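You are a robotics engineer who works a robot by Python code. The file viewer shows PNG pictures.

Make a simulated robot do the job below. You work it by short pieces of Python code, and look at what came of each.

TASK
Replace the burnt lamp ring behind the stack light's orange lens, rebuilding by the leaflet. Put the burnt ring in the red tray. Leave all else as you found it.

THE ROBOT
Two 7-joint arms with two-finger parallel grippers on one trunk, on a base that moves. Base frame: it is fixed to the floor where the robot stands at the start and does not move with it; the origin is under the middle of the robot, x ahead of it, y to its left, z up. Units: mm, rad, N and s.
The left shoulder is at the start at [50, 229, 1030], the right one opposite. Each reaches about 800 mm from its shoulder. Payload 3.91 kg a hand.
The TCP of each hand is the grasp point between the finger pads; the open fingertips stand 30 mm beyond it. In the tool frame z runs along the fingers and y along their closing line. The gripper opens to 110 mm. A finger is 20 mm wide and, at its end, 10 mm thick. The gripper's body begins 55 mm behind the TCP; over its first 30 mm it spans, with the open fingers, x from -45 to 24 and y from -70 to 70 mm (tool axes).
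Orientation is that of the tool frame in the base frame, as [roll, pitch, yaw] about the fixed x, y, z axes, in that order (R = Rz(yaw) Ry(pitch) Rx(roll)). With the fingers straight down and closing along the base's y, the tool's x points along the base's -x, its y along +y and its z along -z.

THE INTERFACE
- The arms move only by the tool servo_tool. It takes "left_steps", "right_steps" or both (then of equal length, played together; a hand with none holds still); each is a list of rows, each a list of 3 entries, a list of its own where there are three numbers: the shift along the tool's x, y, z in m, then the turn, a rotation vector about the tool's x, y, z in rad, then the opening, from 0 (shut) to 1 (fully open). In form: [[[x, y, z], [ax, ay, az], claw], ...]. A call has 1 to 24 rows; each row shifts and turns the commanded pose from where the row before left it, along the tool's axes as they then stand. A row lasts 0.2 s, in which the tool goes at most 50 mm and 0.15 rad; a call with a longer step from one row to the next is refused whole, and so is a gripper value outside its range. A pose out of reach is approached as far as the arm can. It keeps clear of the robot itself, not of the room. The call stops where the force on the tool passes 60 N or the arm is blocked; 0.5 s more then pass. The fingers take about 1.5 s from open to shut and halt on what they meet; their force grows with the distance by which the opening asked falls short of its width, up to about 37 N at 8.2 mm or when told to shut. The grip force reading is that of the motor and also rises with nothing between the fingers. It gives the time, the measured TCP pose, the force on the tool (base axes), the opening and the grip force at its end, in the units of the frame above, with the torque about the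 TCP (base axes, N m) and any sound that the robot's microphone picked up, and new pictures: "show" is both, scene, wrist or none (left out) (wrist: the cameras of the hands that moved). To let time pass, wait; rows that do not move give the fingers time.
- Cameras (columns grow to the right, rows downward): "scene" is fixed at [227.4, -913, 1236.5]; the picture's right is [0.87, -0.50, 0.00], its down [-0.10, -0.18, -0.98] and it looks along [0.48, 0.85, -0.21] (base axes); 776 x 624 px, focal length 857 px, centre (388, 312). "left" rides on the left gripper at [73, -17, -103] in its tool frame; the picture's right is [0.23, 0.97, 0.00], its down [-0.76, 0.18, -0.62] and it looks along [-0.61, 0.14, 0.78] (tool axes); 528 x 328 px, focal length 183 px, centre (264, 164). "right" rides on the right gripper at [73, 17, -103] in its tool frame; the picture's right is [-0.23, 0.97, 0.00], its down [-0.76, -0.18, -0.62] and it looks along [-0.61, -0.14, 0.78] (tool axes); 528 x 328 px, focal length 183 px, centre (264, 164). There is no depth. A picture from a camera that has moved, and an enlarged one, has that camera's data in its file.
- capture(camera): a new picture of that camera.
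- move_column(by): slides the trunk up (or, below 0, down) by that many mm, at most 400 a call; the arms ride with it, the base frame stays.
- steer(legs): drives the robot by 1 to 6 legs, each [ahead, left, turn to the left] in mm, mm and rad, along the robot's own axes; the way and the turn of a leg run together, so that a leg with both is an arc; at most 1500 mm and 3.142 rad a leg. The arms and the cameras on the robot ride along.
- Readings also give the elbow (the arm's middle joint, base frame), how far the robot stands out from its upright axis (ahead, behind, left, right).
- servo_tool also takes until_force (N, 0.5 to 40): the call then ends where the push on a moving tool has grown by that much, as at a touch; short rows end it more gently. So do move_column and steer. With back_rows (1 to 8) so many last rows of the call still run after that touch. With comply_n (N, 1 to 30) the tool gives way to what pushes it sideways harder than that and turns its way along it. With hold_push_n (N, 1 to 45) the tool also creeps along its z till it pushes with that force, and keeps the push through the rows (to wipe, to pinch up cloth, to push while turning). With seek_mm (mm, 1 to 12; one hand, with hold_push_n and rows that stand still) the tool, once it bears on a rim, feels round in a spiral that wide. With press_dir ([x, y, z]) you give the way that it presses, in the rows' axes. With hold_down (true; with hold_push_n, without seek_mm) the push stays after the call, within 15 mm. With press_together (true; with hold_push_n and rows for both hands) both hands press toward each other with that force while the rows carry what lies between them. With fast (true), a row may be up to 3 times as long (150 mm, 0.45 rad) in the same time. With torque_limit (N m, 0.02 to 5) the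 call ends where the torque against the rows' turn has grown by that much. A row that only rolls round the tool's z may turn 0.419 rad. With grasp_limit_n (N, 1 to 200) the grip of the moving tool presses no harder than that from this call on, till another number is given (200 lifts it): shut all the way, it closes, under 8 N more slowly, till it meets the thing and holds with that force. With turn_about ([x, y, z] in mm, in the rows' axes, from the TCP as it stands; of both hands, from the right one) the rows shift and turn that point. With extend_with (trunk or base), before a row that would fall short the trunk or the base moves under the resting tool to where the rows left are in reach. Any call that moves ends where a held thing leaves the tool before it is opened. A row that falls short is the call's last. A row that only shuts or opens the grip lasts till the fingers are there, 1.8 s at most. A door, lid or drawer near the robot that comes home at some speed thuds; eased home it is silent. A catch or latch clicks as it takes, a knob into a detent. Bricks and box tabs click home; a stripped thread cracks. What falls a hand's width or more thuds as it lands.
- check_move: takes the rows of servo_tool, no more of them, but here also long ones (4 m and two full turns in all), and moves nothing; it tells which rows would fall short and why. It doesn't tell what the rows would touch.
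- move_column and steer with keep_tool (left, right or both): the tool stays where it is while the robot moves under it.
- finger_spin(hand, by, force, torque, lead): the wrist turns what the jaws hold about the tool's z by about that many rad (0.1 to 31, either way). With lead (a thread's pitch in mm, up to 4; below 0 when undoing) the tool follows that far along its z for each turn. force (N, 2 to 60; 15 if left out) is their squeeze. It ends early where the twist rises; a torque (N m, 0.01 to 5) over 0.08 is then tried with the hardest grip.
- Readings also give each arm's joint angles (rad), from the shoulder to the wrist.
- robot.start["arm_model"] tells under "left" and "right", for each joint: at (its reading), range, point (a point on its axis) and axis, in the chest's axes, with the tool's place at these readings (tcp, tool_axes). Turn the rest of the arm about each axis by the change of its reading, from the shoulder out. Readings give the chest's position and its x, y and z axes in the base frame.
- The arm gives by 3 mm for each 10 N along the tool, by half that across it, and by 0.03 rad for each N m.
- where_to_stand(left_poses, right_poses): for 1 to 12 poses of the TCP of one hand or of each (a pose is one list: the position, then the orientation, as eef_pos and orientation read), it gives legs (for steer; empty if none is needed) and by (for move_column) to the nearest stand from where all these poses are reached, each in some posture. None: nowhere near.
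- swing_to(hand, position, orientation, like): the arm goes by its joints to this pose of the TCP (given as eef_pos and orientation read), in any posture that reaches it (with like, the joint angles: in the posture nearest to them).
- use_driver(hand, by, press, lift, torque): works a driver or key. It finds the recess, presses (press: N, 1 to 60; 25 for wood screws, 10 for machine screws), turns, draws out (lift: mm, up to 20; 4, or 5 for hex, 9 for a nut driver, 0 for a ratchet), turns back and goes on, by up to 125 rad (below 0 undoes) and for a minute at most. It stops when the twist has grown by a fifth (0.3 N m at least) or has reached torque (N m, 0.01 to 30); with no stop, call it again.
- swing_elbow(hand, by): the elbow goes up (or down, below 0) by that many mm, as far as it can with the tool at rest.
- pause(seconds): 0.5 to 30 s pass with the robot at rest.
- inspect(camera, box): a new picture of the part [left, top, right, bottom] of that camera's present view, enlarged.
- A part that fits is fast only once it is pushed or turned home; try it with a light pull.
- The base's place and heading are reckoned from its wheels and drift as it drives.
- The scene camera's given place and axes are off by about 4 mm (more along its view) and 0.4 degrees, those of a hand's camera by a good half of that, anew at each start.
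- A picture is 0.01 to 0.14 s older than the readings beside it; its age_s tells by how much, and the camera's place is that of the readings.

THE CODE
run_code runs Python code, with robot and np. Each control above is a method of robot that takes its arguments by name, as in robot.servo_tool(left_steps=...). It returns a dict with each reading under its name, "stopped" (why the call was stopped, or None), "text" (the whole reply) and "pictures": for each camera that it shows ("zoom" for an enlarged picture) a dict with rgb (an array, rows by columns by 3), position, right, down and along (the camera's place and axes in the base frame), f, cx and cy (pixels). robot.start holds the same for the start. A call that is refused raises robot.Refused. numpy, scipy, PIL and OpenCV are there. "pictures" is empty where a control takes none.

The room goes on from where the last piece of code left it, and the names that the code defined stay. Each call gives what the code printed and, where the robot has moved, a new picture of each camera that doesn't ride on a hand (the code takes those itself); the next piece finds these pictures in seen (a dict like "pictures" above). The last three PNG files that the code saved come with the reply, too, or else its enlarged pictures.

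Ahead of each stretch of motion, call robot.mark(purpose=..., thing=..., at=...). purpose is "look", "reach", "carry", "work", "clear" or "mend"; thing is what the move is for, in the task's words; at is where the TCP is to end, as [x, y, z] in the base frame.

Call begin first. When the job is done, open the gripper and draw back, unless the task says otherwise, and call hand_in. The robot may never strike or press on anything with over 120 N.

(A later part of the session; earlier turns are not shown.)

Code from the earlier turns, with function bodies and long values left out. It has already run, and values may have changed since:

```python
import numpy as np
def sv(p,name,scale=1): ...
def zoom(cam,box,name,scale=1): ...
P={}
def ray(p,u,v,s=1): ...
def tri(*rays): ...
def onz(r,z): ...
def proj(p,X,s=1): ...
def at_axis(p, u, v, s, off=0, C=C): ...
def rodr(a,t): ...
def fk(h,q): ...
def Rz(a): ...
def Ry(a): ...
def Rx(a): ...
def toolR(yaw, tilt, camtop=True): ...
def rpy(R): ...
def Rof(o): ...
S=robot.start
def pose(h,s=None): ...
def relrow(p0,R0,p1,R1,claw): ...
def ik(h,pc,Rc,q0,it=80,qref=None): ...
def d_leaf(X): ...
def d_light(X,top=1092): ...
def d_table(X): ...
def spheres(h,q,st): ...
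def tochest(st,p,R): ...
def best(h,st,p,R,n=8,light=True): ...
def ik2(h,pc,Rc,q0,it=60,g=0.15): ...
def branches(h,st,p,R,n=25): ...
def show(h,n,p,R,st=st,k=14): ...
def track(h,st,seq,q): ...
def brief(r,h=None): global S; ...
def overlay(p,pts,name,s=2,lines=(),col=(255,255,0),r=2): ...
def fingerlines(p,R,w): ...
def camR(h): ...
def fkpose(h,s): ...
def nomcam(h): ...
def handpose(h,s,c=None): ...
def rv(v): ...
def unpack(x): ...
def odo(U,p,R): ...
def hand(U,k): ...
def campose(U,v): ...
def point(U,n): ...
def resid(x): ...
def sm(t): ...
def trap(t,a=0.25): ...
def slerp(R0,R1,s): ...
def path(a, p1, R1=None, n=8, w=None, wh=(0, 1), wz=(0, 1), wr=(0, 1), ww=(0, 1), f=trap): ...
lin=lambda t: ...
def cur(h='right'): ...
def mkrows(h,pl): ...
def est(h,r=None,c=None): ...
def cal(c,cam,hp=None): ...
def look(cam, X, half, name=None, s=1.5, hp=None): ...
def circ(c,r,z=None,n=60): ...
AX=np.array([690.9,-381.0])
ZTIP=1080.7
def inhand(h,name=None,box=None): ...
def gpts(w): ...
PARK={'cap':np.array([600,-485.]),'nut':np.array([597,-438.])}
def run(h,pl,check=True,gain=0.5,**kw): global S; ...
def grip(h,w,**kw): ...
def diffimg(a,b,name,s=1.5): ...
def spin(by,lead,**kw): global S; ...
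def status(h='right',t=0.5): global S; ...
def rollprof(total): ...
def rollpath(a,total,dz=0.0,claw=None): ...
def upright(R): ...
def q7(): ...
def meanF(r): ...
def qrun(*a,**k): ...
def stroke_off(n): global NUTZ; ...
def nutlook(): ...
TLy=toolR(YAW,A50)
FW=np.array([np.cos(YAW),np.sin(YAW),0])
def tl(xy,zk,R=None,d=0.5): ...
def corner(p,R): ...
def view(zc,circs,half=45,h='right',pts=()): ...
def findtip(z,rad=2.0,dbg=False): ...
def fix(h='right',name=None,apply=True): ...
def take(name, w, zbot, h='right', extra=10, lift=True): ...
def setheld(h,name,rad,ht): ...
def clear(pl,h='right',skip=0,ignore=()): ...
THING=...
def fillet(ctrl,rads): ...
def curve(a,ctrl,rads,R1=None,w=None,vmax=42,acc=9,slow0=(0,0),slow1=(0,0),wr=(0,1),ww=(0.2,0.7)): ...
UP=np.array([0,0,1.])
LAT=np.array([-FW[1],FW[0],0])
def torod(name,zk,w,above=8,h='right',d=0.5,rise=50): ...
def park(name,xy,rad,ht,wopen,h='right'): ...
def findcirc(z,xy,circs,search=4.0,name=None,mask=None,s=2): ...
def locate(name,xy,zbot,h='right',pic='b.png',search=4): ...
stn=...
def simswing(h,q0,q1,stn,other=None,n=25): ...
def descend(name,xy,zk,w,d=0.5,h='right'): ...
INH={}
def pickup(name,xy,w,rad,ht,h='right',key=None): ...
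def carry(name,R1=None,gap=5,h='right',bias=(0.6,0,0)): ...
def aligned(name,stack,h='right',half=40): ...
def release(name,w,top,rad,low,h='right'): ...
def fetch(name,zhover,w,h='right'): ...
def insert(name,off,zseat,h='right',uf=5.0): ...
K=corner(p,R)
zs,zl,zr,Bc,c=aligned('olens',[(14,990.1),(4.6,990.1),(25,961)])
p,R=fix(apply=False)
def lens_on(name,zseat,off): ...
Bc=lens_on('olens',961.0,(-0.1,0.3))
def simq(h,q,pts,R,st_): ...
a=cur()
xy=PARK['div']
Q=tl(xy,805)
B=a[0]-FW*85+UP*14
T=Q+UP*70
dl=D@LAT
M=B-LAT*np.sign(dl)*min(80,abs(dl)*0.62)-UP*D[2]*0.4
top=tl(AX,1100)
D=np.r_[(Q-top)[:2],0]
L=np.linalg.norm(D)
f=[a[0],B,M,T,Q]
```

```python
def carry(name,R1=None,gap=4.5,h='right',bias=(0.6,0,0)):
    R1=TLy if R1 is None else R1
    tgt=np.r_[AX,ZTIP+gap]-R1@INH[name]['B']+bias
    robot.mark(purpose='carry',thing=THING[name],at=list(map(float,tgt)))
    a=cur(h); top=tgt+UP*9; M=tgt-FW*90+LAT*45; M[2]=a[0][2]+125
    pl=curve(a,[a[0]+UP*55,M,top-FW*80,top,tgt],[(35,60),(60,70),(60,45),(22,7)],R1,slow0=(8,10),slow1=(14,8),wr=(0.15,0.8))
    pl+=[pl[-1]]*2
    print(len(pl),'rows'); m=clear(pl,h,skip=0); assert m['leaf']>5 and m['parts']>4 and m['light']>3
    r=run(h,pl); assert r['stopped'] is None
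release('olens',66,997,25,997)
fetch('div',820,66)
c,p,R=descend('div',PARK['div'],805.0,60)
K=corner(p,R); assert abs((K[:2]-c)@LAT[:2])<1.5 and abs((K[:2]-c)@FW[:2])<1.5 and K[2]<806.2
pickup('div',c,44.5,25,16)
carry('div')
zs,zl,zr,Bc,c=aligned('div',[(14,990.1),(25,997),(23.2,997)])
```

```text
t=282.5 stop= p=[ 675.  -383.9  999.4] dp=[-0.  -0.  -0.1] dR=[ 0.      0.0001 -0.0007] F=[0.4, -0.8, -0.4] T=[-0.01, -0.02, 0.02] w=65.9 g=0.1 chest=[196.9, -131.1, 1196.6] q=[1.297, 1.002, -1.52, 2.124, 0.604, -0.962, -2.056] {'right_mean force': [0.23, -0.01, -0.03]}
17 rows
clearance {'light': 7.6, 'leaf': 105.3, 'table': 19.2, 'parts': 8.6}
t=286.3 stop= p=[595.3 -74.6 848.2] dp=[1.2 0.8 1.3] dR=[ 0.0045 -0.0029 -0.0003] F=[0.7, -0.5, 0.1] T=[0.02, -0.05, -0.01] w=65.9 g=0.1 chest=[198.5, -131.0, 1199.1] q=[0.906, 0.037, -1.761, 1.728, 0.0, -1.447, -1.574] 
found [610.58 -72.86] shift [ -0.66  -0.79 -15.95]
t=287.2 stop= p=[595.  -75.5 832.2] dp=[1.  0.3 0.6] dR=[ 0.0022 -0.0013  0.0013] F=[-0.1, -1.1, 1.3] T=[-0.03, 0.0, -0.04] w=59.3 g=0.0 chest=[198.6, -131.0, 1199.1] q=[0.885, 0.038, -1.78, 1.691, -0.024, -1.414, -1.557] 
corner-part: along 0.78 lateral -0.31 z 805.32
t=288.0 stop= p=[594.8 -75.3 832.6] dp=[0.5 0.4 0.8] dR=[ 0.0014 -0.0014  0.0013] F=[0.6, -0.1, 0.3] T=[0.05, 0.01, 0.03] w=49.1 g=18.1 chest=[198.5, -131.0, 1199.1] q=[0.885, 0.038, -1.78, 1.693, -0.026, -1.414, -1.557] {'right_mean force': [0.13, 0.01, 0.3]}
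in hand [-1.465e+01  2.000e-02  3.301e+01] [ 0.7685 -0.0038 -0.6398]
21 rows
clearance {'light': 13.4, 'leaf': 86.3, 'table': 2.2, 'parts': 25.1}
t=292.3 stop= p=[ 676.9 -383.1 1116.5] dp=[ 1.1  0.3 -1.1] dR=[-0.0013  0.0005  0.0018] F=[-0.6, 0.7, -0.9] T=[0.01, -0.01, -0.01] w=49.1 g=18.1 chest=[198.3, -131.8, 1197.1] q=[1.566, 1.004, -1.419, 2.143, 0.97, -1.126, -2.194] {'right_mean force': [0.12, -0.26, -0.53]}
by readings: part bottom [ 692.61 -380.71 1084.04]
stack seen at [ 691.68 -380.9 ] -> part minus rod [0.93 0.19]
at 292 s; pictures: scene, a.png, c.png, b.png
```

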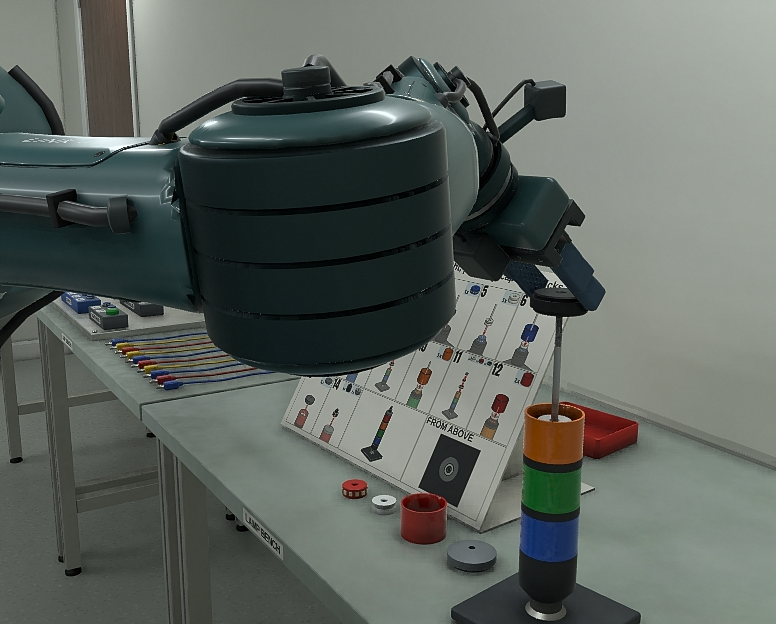

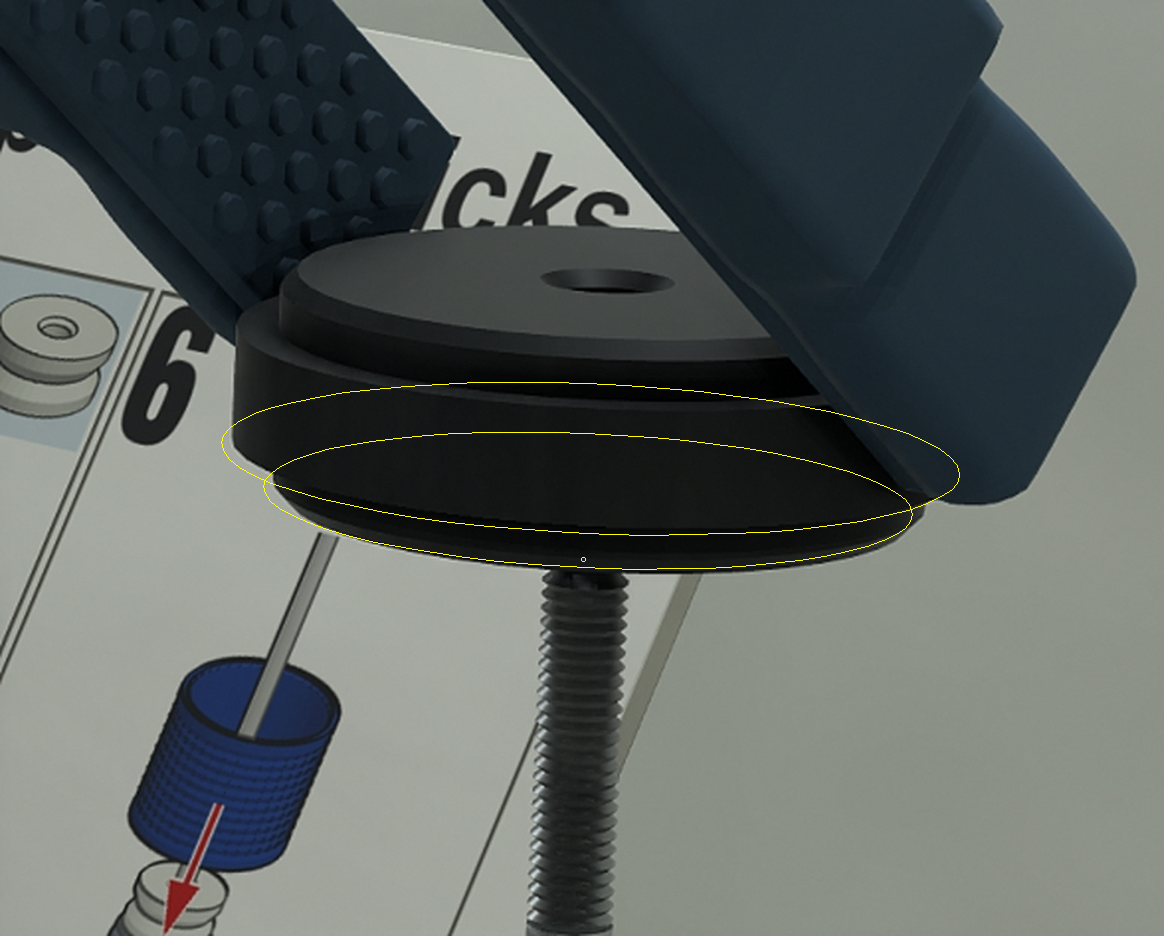

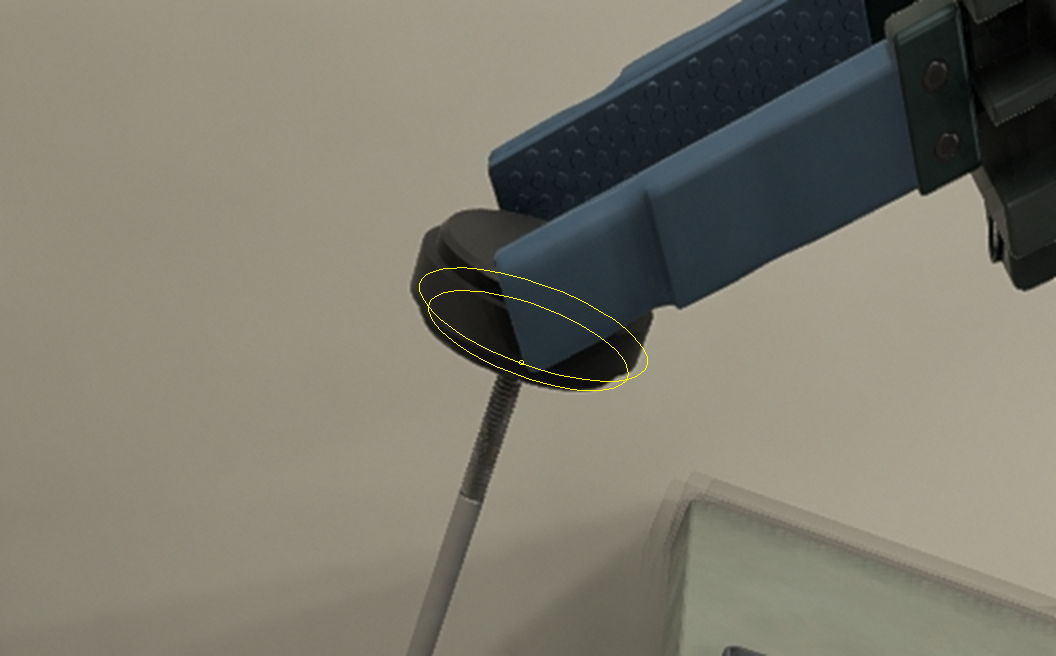

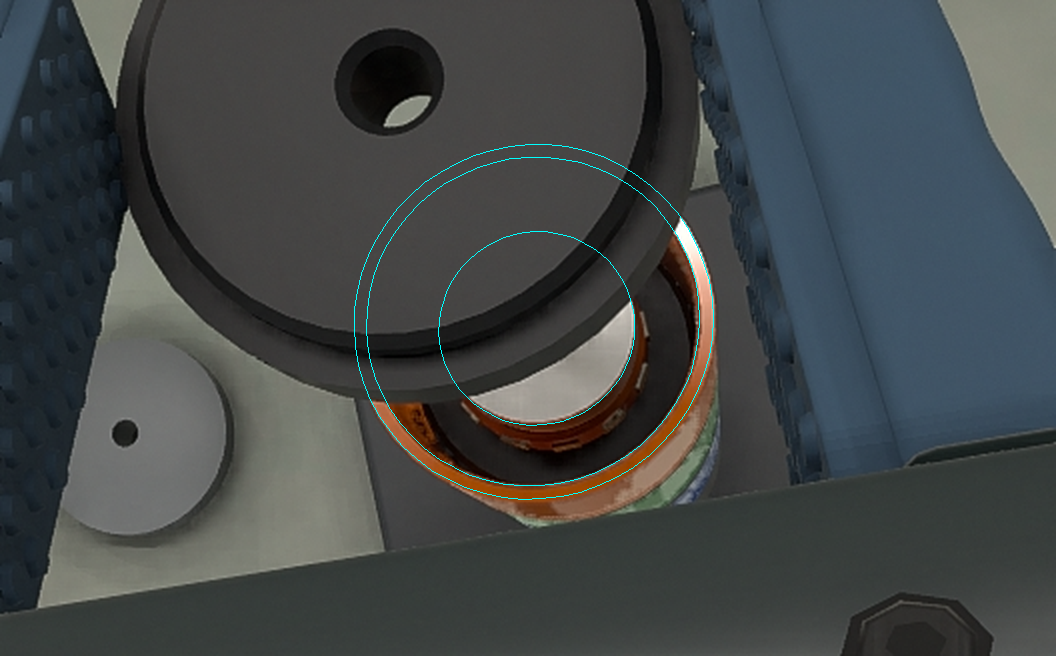

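```python
Bc=insert('div',(0.85,0.1),993.0)
assert S['stopped'] and abs(Bc[2]-993)<1.2
zs=look('scene',[*AX,1003],50); overlay(zs,[],'d.png',1.5,[circ(AX,25,997),circ(AX,25,1005)])
```

```text
t=298.3 stop=stopped in row 23 (right hand): the force on the tool changed by as much as was asked; the p=[ 675.8 -383.1 1024.9] dp=[0.3 0.2 2.7] dR=[ 0.0036 -0.007   0.0023] F=[0.4, -0.6, 0.8] T=[0.05, -0.03, 0.0] w=49.1 g=17.7 chest=[198.2, -131.8, 1197.0] q=[1.356, 1.012, -1.504, 2.147, 0.675, -0.991, -2.079] 
part bottom [ 691.7  -380.62  992.6 ] seat 993.0
at 298 s; pictures: scene, d.png
```

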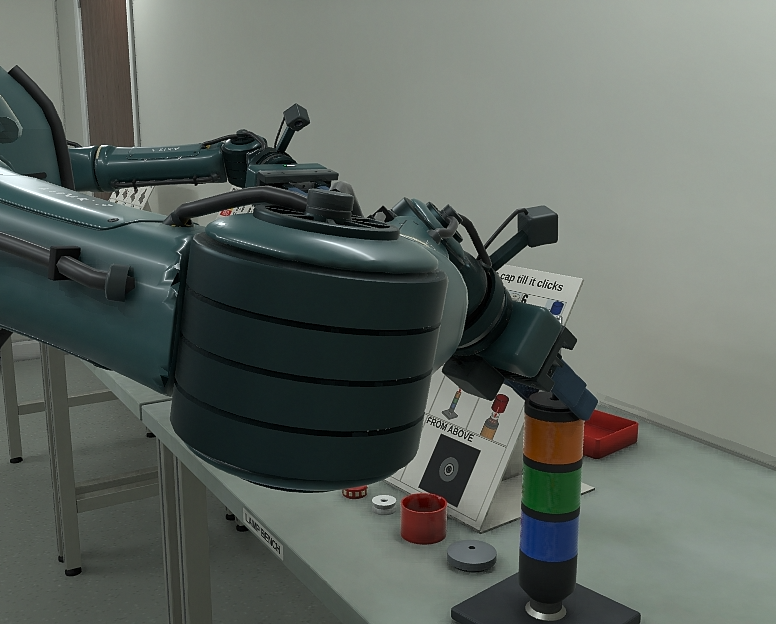

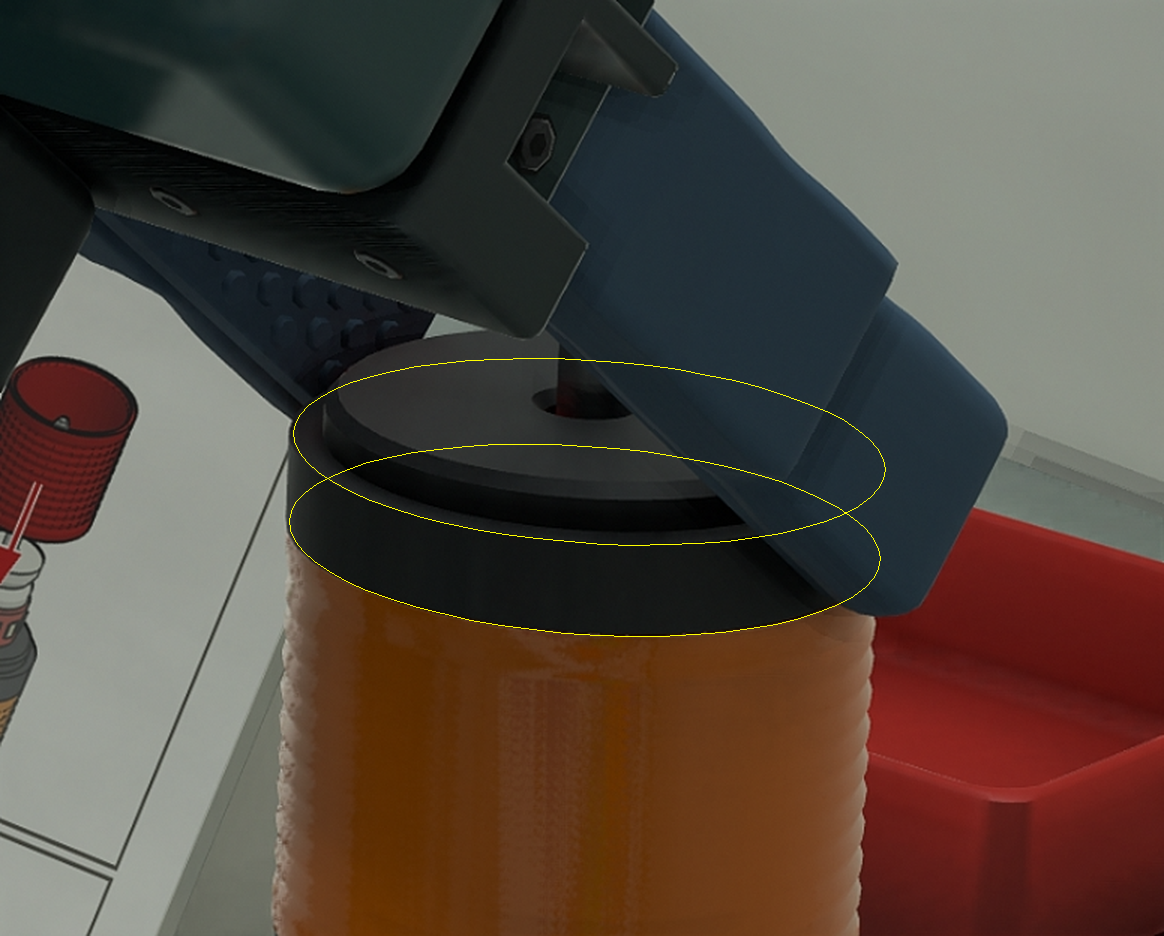

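```python
release('div',66,1009,25,1009)
fetch('rring',817,44)
c,p,R=descend('rring',PARK['rring'],801.6,41)
K=corner(p,R); assert abs((K[:2]-c)@LAT[:2])<1.5 and abs((K[:2]-c)@FW[:2])<1.5 and K[2]<803
pickup('rring',c,25.0,15.8,13)
carry('rring')
zs,zl,zr,Bc,c=aligned('rring',[(21,1009),(25,1005),(4.6,1009)])
```

```text
t=298.9 stop= p=[ 674.8 -383.8 1025.4] dp=[-1.  -0.7  0.4] dR=[-0.005   0.0112 -0.0005] F=[0.0, 0.2, -0.1] T=[0.03, 0.0, -0.01] w=65.8 g=0.0 chest=[198.3, -131.8, 1197.1] q=[1.363, 1.011, -1.504, 2.145, 0.693, -1.0, -2.089] {'right_mean force': [0.52, -0.17, 0.09]}
18 rows
clearance {'light': 9.4, 'leaf': 46.2, 'table': 16.2, 'parts': 7.0}
t=302.8 stop= p=[659.2 -59.  844.9] dp=[ 1.1 -0.6  1. ] dR=[-0.0001  0.0076 -0.0048] F=[0.9, -0.1, -0.3] T=[0.01, -0.02, 0.0] w=44.0 g=0.1 chest=[198.3, -131.8, 1197.5] q=[0.981, -0.047, -1.724, 1.485, 0.11, -1.283, -1.618] 
found [673.42 -56.78] shift [ -1.47  -0.08 -16.15]
t=304.0 stop= p=[656.4 -59.3 827.8] dp=[-0.8 -0.6 -0.5] dR=[ 0.0001  0.0037 -0.002 ] F=[0.2, -0.8, 0.1] T=[-0.01, -0.03, 0.0] w=41.3 g=0.1 chest=[198.2, -131.8, 1197.5] q=[0.955, -0.052, -1.745, 1.449, 0.082, -1.253, -1.599] 
corner-part: along -0.19 lateral -0.04 z 800.70
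t=304.8 stop= p=[656.4 -59.3 827.9] dp=[-0.5 -0.3 -0.2] dR=[ 0.0001  0.0026 -0.0014] F=[-0.1, 0.3, -0.7] T=[0.02, -0.01, 0.02] w=29.1 g=18.4 chest=[198.2, -131.8, 1197.5] q=[0.955, -0.052, -1.745, 1.449, 0.082, -1.253, -1.599] {'right_mean force': [-0.33, -0.21, 0.08]}
in hand [-10.64   0.06  30.67] [ 0.7613 -0.0012 -0.6484]
22 rows
clearance {'light': 12.4, 'leaf': 31.6, 'table': 2.4, 'parts': 17.3}
t=309.3 stop= p=[ 673.7 -381.9 1114.1] dp=[-1.4  1.6  1. ] dR=[-0.0019 -0.001  -0.0024] F=[-0.4, -0.8, 0.3] T=[-0.02, 0.03, 0.0] w=29.1 g=17.7 chest=[197.7, -130.7, 1199.2] q=[1.573, 1.009, -1.443, 2.157, 0.951, -1.119, -2.169] {'right_mean force': [-0.07, -0.13, 0.1]}
by readings: part bottom [ 690.18 -379.52 1086.22]
stack seen at [ 690.8  -380.54] -> part minus rod [-0.62  1.02]
at 309 s; pictures: scene, a.png, c.png, b.png
```

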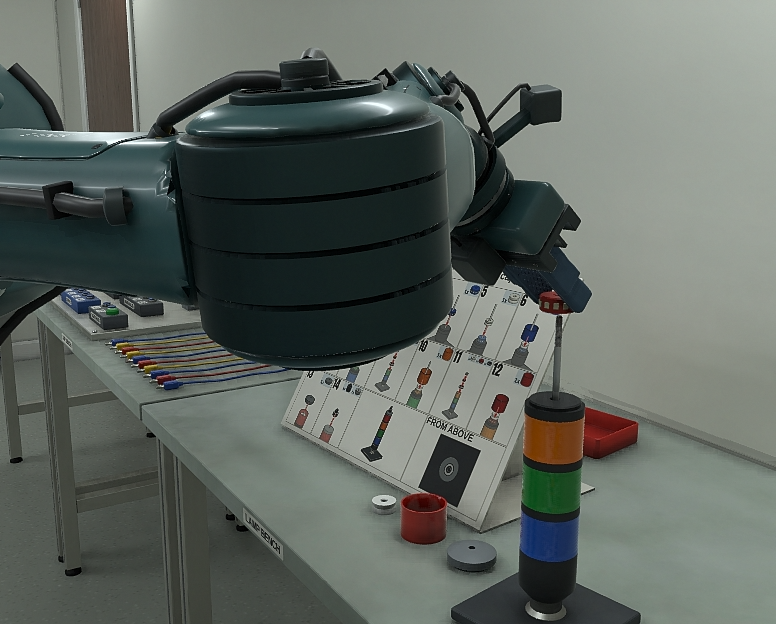

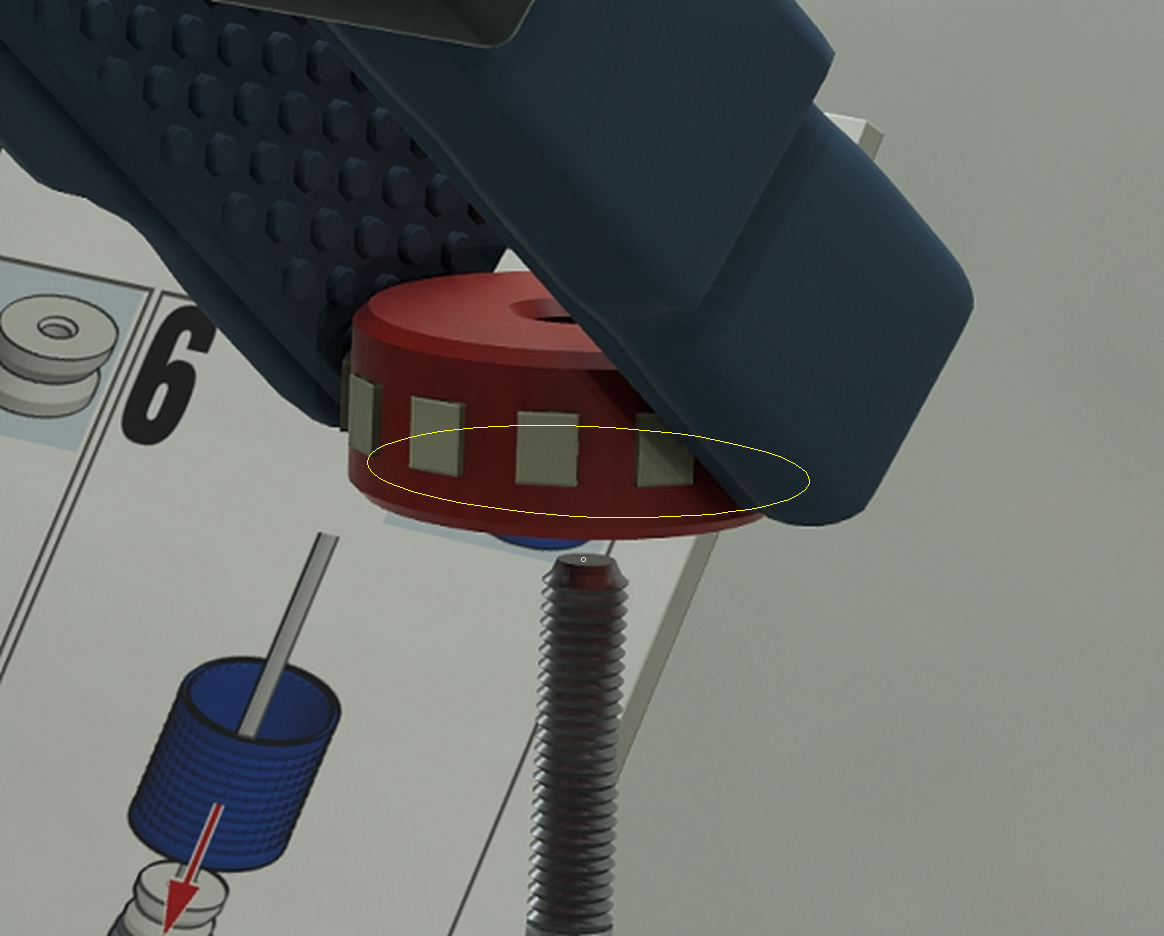

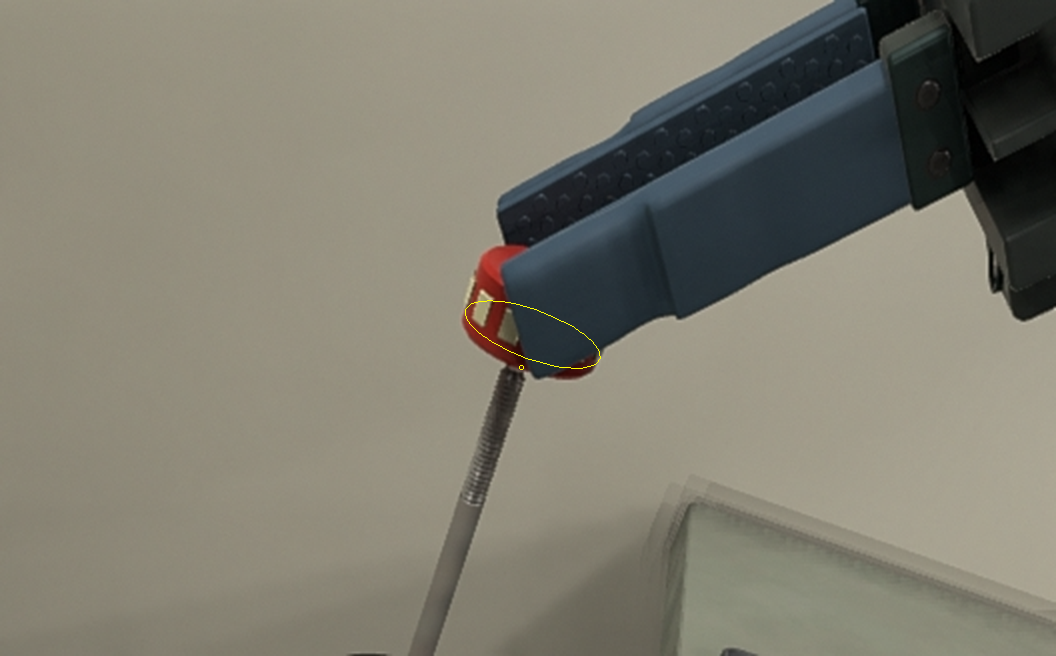

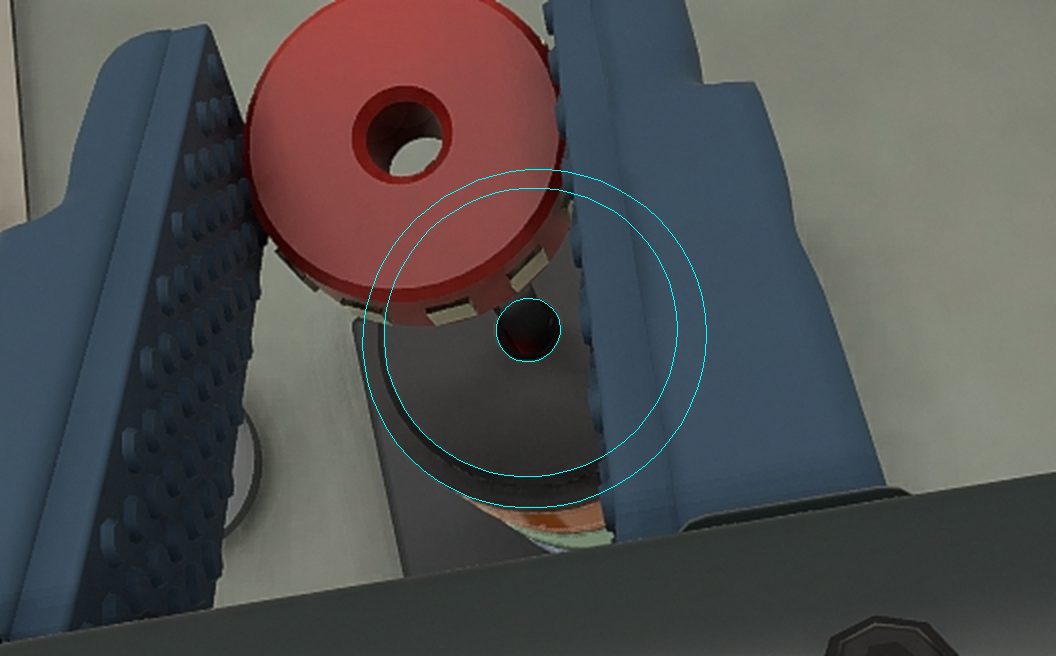

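```python
Bc=insert('rring',(-0.9,1.25),1009.0)
assert S['stopped'] and abs(Bc[2]-1009)<1.2
release('rring',48,1022,15.8,1009)
fetch('sp1',816,42)
c,p,R=descend('sp1',PARK['sp1'],801.1,39,d=0.3)
K=corner(p,R); assert abs((K[:2]-c)@LAT[:2])<1.5 and abs((K[:2]-c)@FW[:2])<1.5 and K[2]<802.2
pickup('sp1',c,23.5,14,12)
carry('sp1')
zs,zl,zr,Bc,c=aligned('sp1',[(14.2,1022),(4.6,1022),(25,1005)])
```

```text
t=314.5 stop=stopped in row 23 (right hand): the force on the tool changed by as much as was asked; the p=[ 675.2 -383.6 1037.6] dp=[-0.   0.3  4.5] dR=[-0.0001 -0.0039 -0.0007] F=[-0.2, -0.3, 0.9] T=[-0.02, -0.01, -0.01] w=29.1 g=18.2 chest=[197.7, -130.7, 1199.2] q=[1.398, 1.014, -1.515, 2.152, 0.709, -1.007, -2.082] 
part bottom [ 691.82 -381.26 1009.83] seat 1009.0
t=315.0 stop= p=[ 675.2 -383.6 1037.5] dp=[-0.1  0.  -0.1] dR=[-0.0001  0.0008  0.    ] F=[-0.4, -0.1, 0.2] T=[0.02, -0.02, -0.01] w=47.8 g=0.0 chest=[197.7, -130.7, 1199.2] q=[1.398, 1.014, -1.515, 2.152, 0.709, -1.007, -2.082] {'right_mean force': [-0.58, 0.26, 0.61]}
17 rows
clearance {'light': 6.2, 'leaf': 47.2, 'table': 15.2, 'parts': 7.7}
t=318.7 stop= p=[ 665.2 -114.3  842.7] dp=[ 0.   0.1 -0.3] dR=[-0.0044 -0.0014 -0.0022] F=[0.0, 1.3, 0.1] T=[0.02, 0.01, -0.01] w=42.6 g=0.1 chest=[198.8, -130.1, 1199.7] q=[0.995, 0.122, -1.731, 1.609, 0.089, -1.237, -1.621] 
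found [ 682.46 -110.54] shift [  1.17   1.53 -14.7 ]
t=319.6 stop= p=[ 665.7 -113.2  827.9] dp=[-0.6 -0.3 -0.2] dR=[0.0013 0.0058 0.0006] F=[-0.2, 0.3, 0.4] T=[0.03, 0.02, 0.0] w=39.5 g=0.0 chest=[198.7, -130.1, 1199.7] q=[0.976, 0.112, -1.742, 1.567, 0.073, -1.204, -1.609] 
corner-part: along -0.11 lateral 0.37 z 800.89
t=320.4 stop= p=[ 665.5 -113.1  827.6] dp=[-0.7 -0.1 -0.4] dR=[0.001  0.0047 0.0005] F=[0.2, 0.4, 0.4] T=[0.0, 0.01, -0.01] w=27.3 g=14.1 chest=[198.8, -130.1, 1199.7] q=[0.974, 0.112, -1.742, 1.567, 0.073, -1.204, -1.609] {'right_mean force': [0.23, 0.24, 0.01]}
in hand [-10.49   0.16  30.48] [ 7.623e-01 -1.000e-04 -6.472e-01]
21 rows
clearance {'light': 11.3, 'leaf': 32.7, 'table': 2.3, 'parts': 16.0}
t=324.7 stop= p=[ 675.2 -383.9 1112.5] dp=[ 0.2 -0.6 -0.3] dR=[0.0018 0.0038 0.0011] F=[0.6, -0.2, 0.5] T=[-0.03, -0.02, -0.01] w=27.3 g=14.0 chest=[197.9, -130.4, 1199.3] q=[1.59, 1.014, -1.466, 2.15, 0.963, -1.101, -2.175] {'right_mean force': [0.71, 0.33, -0.51]}
by readings: part bottom [ 691.56 -381.49 1084.85]
stack seen at [ 691.28 -381.06] -> part minus rod [ 0.28 -0.43]
at 325 s; pictures: scene, a.png, c.png, b.png
```

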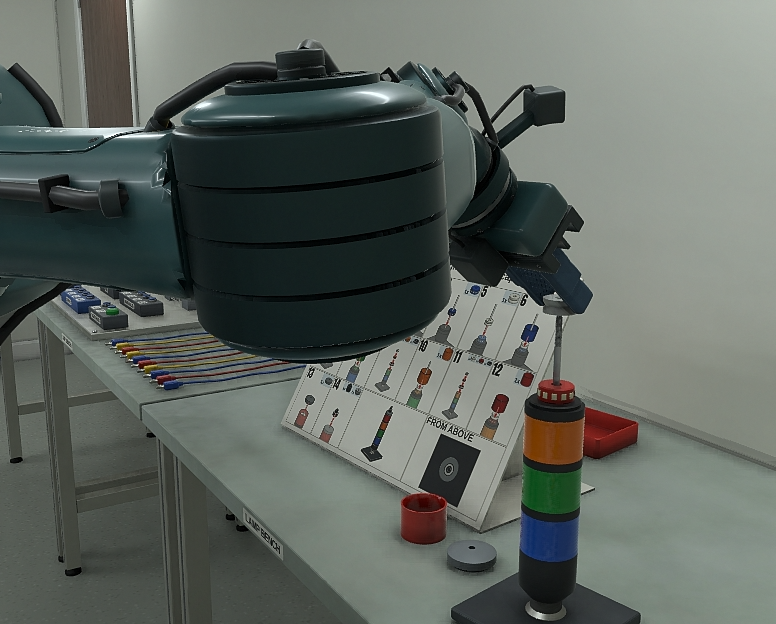

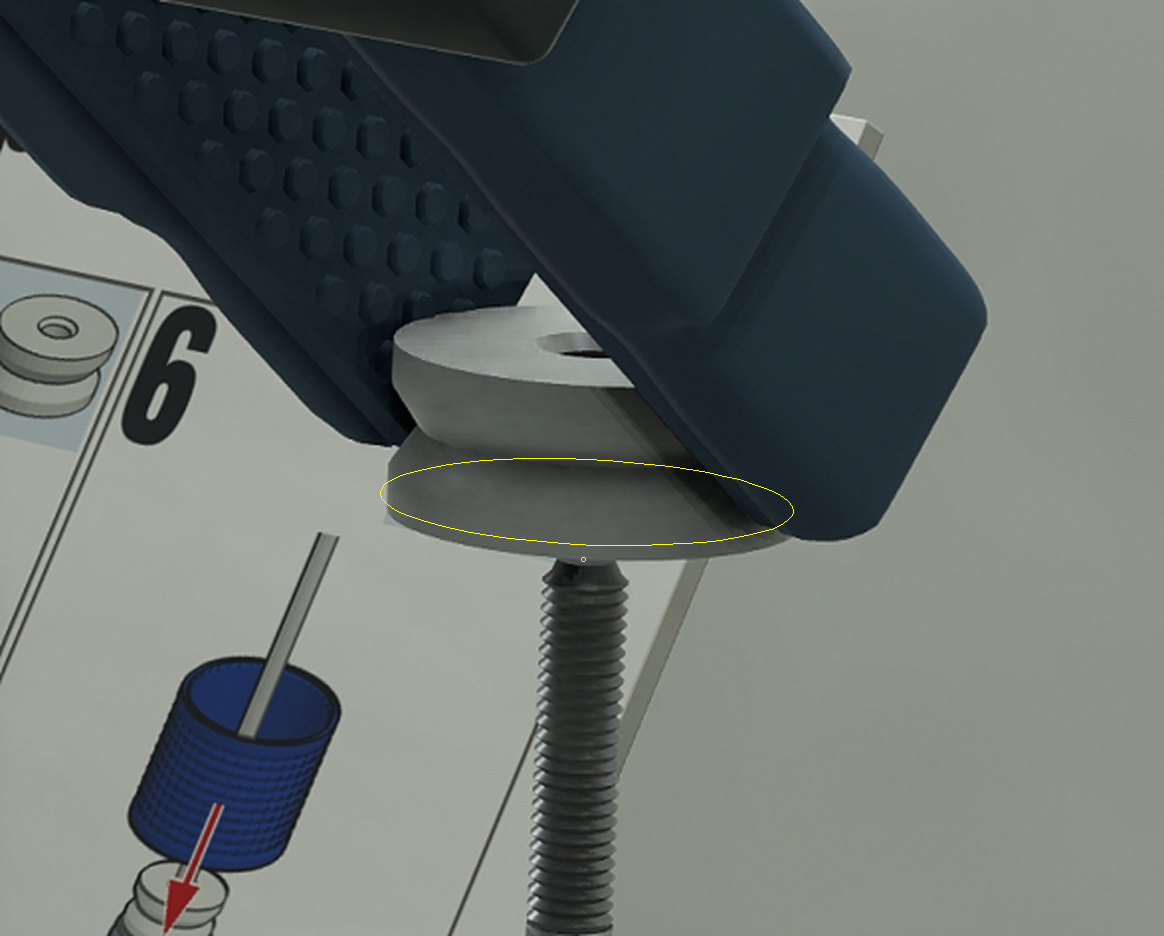

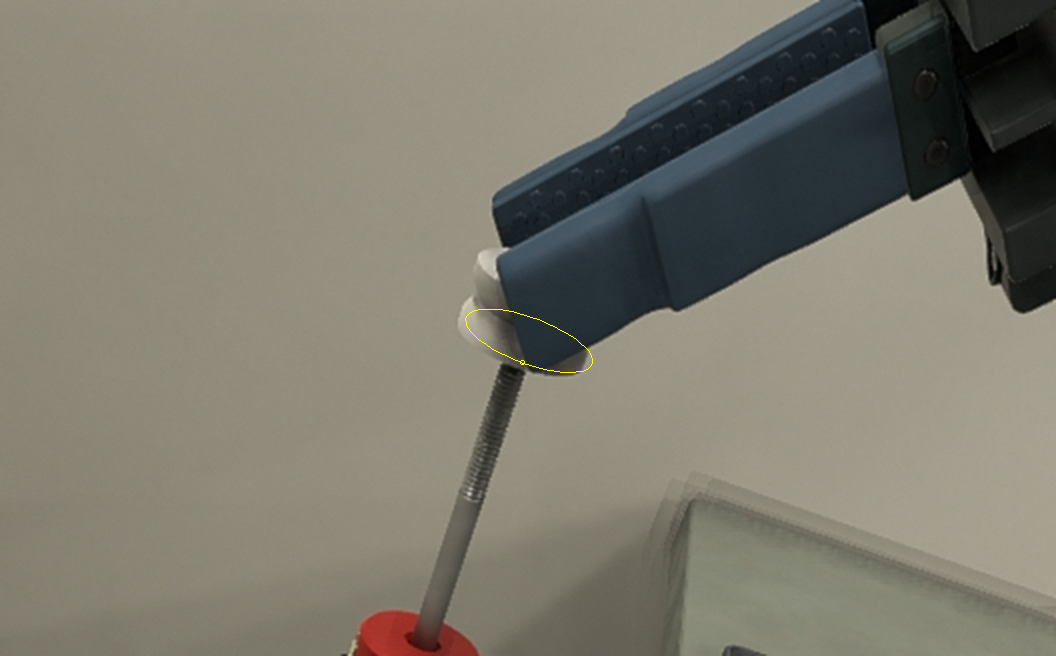

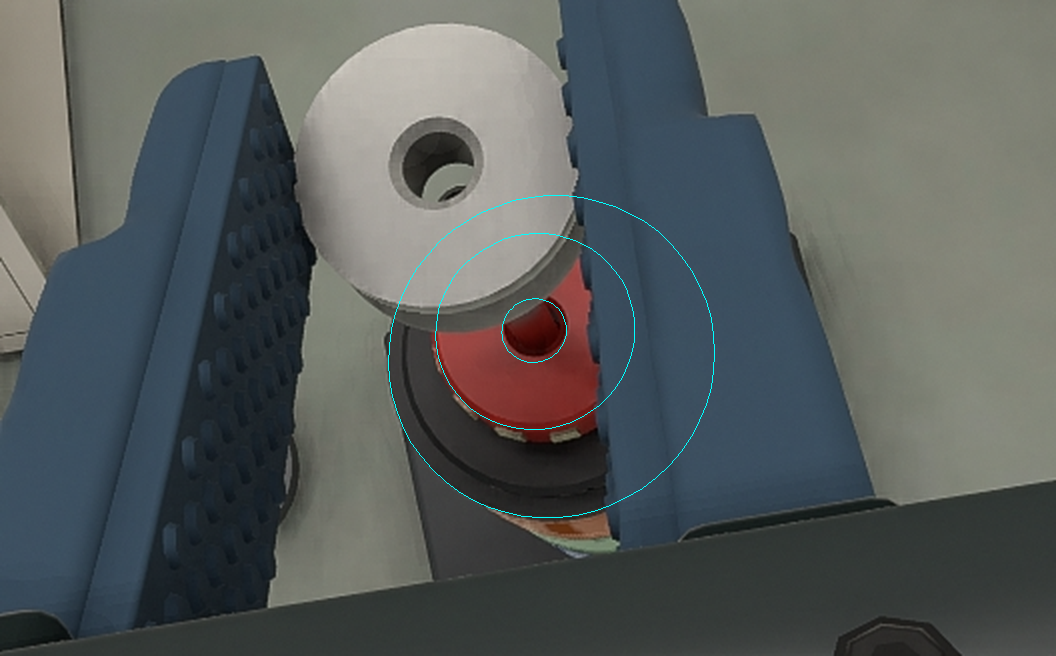

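```python
Bc=insert('sp1',(0.45,-0.3),1022.4)
assert S['stopped'] and abs(Bc[2]-1022.4)<1.5
release('sp1',48,1034,15.8,1009)
fetch('rlens',838,68)
c,p,R=descend('rlens',PARK['rlens'],811,61)
K=corner(p,R); assert abs((K[:2]-c)@LAT[:2])<1.5 and abs((K[:2]-c)@FW[:2])<2
pickup('rlens',c,45.5,25,36)
carry('rlens')
p,R=fix(apply=False); e=(p+R@INH['rlens']['B'])[:2]-AX; print('by tip: part minus rod',e.round(2))
zs=look('scene',[*AX,1020],45); overlay(zs,[],'c.png',1.5,[circ(AX,25,1005),circ(AX,14,1022),circ(AX,14,1034)])
assert np.linalg.norm(e)<3
Bc=lens_on('rlens',1005.0,e*0.8)
```

```text
t=329.6 stop=stopped in row 20 (right hand): the force on the tool changed by as much as was asked; the p=[ 674.9 -383.8 1051.4] dp=[ 0.3 -0.5  4.7] dR=[ 0.     -0.0015  0.0014] F=[0.3, 0.2, 1.2] T=[0.01, -0.03, 0.0] w=27.3 g=14.8 chest=[197.8, -130.4, 1199.2] q=[1.449, 1.016, -1.524, 2.154, 0.763, -1.016, -2.096] 
part bottom [ 691.37 -381.44 1023.74] seat 1022.4
t=330.1 stop= p=[ 675.  -383.8 1051.4] dp=[0.1 0.  0. ] dR=[0.     0.0001 0.    ] F=[0.0, -0.6, -0.8] T=[-0.01, 0.0, -0.02] w=48.1 g=0.0 chest=[197.9, -130.4, 1199.3] q=[1.449, 1.016, -1.524, 2.154, 0.763, -1.016, -2.096] {'right_mean force': [-0.06, -0.1, 0.06]}
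16 rows
clearance {'light': 9.7, 'leaf': 60.1, 'table': 37.2, 'parts': 9.1}
t=333.7 stop= p=[ 674.7 -183.4  864.2] dp=[ 0.6  1.  -0.8] dR=[-0.0007 -0.0016 -0.0027] F=[0.6, 0.6, 1.0] T=[-0.02, -0.01, -0.03] w=68.2 g=0.0 chest=[198.2, -130.9, 1200.7] q=[1.065, 0.333, -1.719, 1.772, 0.136, -1.183, -1.648] 
found [ 689.98 -182.66] shift [ -0.64  -1.63 -26.44]
t=335.3 stop= p=[ 673.7 -185.   837.8] dp=[-0.1  0.5 -0.3] dR=[-0.0006 -0.0006 -0.001 ] F=[0.9, 0.1, 0.1] T=[0.03, 0.02, -0.04] w=60.5 g=0.0 chest=[198.1, -130.9, 1200.7] q=[1.021, 0.325, -1.742, 1.714, 0.08, -1.136, -1.621] 
corner-part: along -0.07 lateral -0.03 z 810.88
t=336.1 stop= p=[ 674.1 -184.6  838.8] dp=[0.3 0.8 0.7] dR=[-0.0001 -0.0004 -0.0006] F=[1.0, -0.2, 0.2] T=[-0.01, 0.01, 0.0] w=49.2 g=14.8 chest=[198.2, -130.9, 1200.7] q=[1.023, 0.325, -1.742, 1.716, 0.082, -1.138, -1.621] {'right_mean force': [-0.19, -0.04, -0.09]}
in hand [-18.72  -0.09  37.76] [ 0.7669  0.0008 -0.6418]
20 rows
clearance {'light': 13.4, 'leaf': 24.6, 'table': 2.0, 'parts': 16.5}
t=340.3 stop= p=[ 674.8 -383.9 1124. ] dp=[-0.  -0.3  0.2] dR=[-0.0012 -0.0008 -0.0023] F=[0.5, -0.1, -0.2] T=[0.0, 0.01, 0.01] w=49.2 g=14.8 chest=[197.5, -131.0, 1199.9] q=[1.627, 1.012, -1.473, 2.149, 0.988, -1.112, -2.175] {'right_mean force': [0.33, 0.06, 0.18]}
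tip score 12.7 est err [-0.83 -0.27  0.  ] hand [ 673.95 -384.17 1123.99] cmd [ 674.8  -383.76 1123.9 ]
by tip: part minus rod [-0.22 -0.64]
t=342.4 stop= p=[ 674.1 -383.7 1050.6] dp=[-0.9 -0.4 -0.4] dR=[ 0.0002 -0.001  -0.0015] F=[0.3, 0.2, -0.1] T=[-0.01, 0.02, -0.01] w=49.2 g=15.0 chest=[197.5, -131.0, 1199.9] q=[1.461, 1.018, -1.543, 2.159, 0.752, -1.014, -2.08] 
tip score 11.9 est err [-0.28  0.1   0.  ] hand [ 673.78 -383.57 1050.62] cmd [ 674.7  -383.37 1050.92]
lens minus rod [-0.37 -0.02]
t=344.6 stop=stopped in row 9 (right hand): the force on the tool changed by as much as was asked; the  p=[ 674.4 -383.9 1043.7] dp=[-0.5 -0.6  4.3] dR=[-0.0003 -0.0004 -0.0018] F=[0.2, 0.3, -0.7] T=[-0.05, 0.0, -0.01] w=49.2 g=15.2 chest=[197.4, -131.0, 1199.8] q=[1.445, 1.016, -1.548, 2.155, 0.731, -1.005, -2.072] 
part bottom [ 691.18 -381.39 1005.08] seat 1005.0
at 345 s; pictures: scene, c.png, a.png, b.png
```

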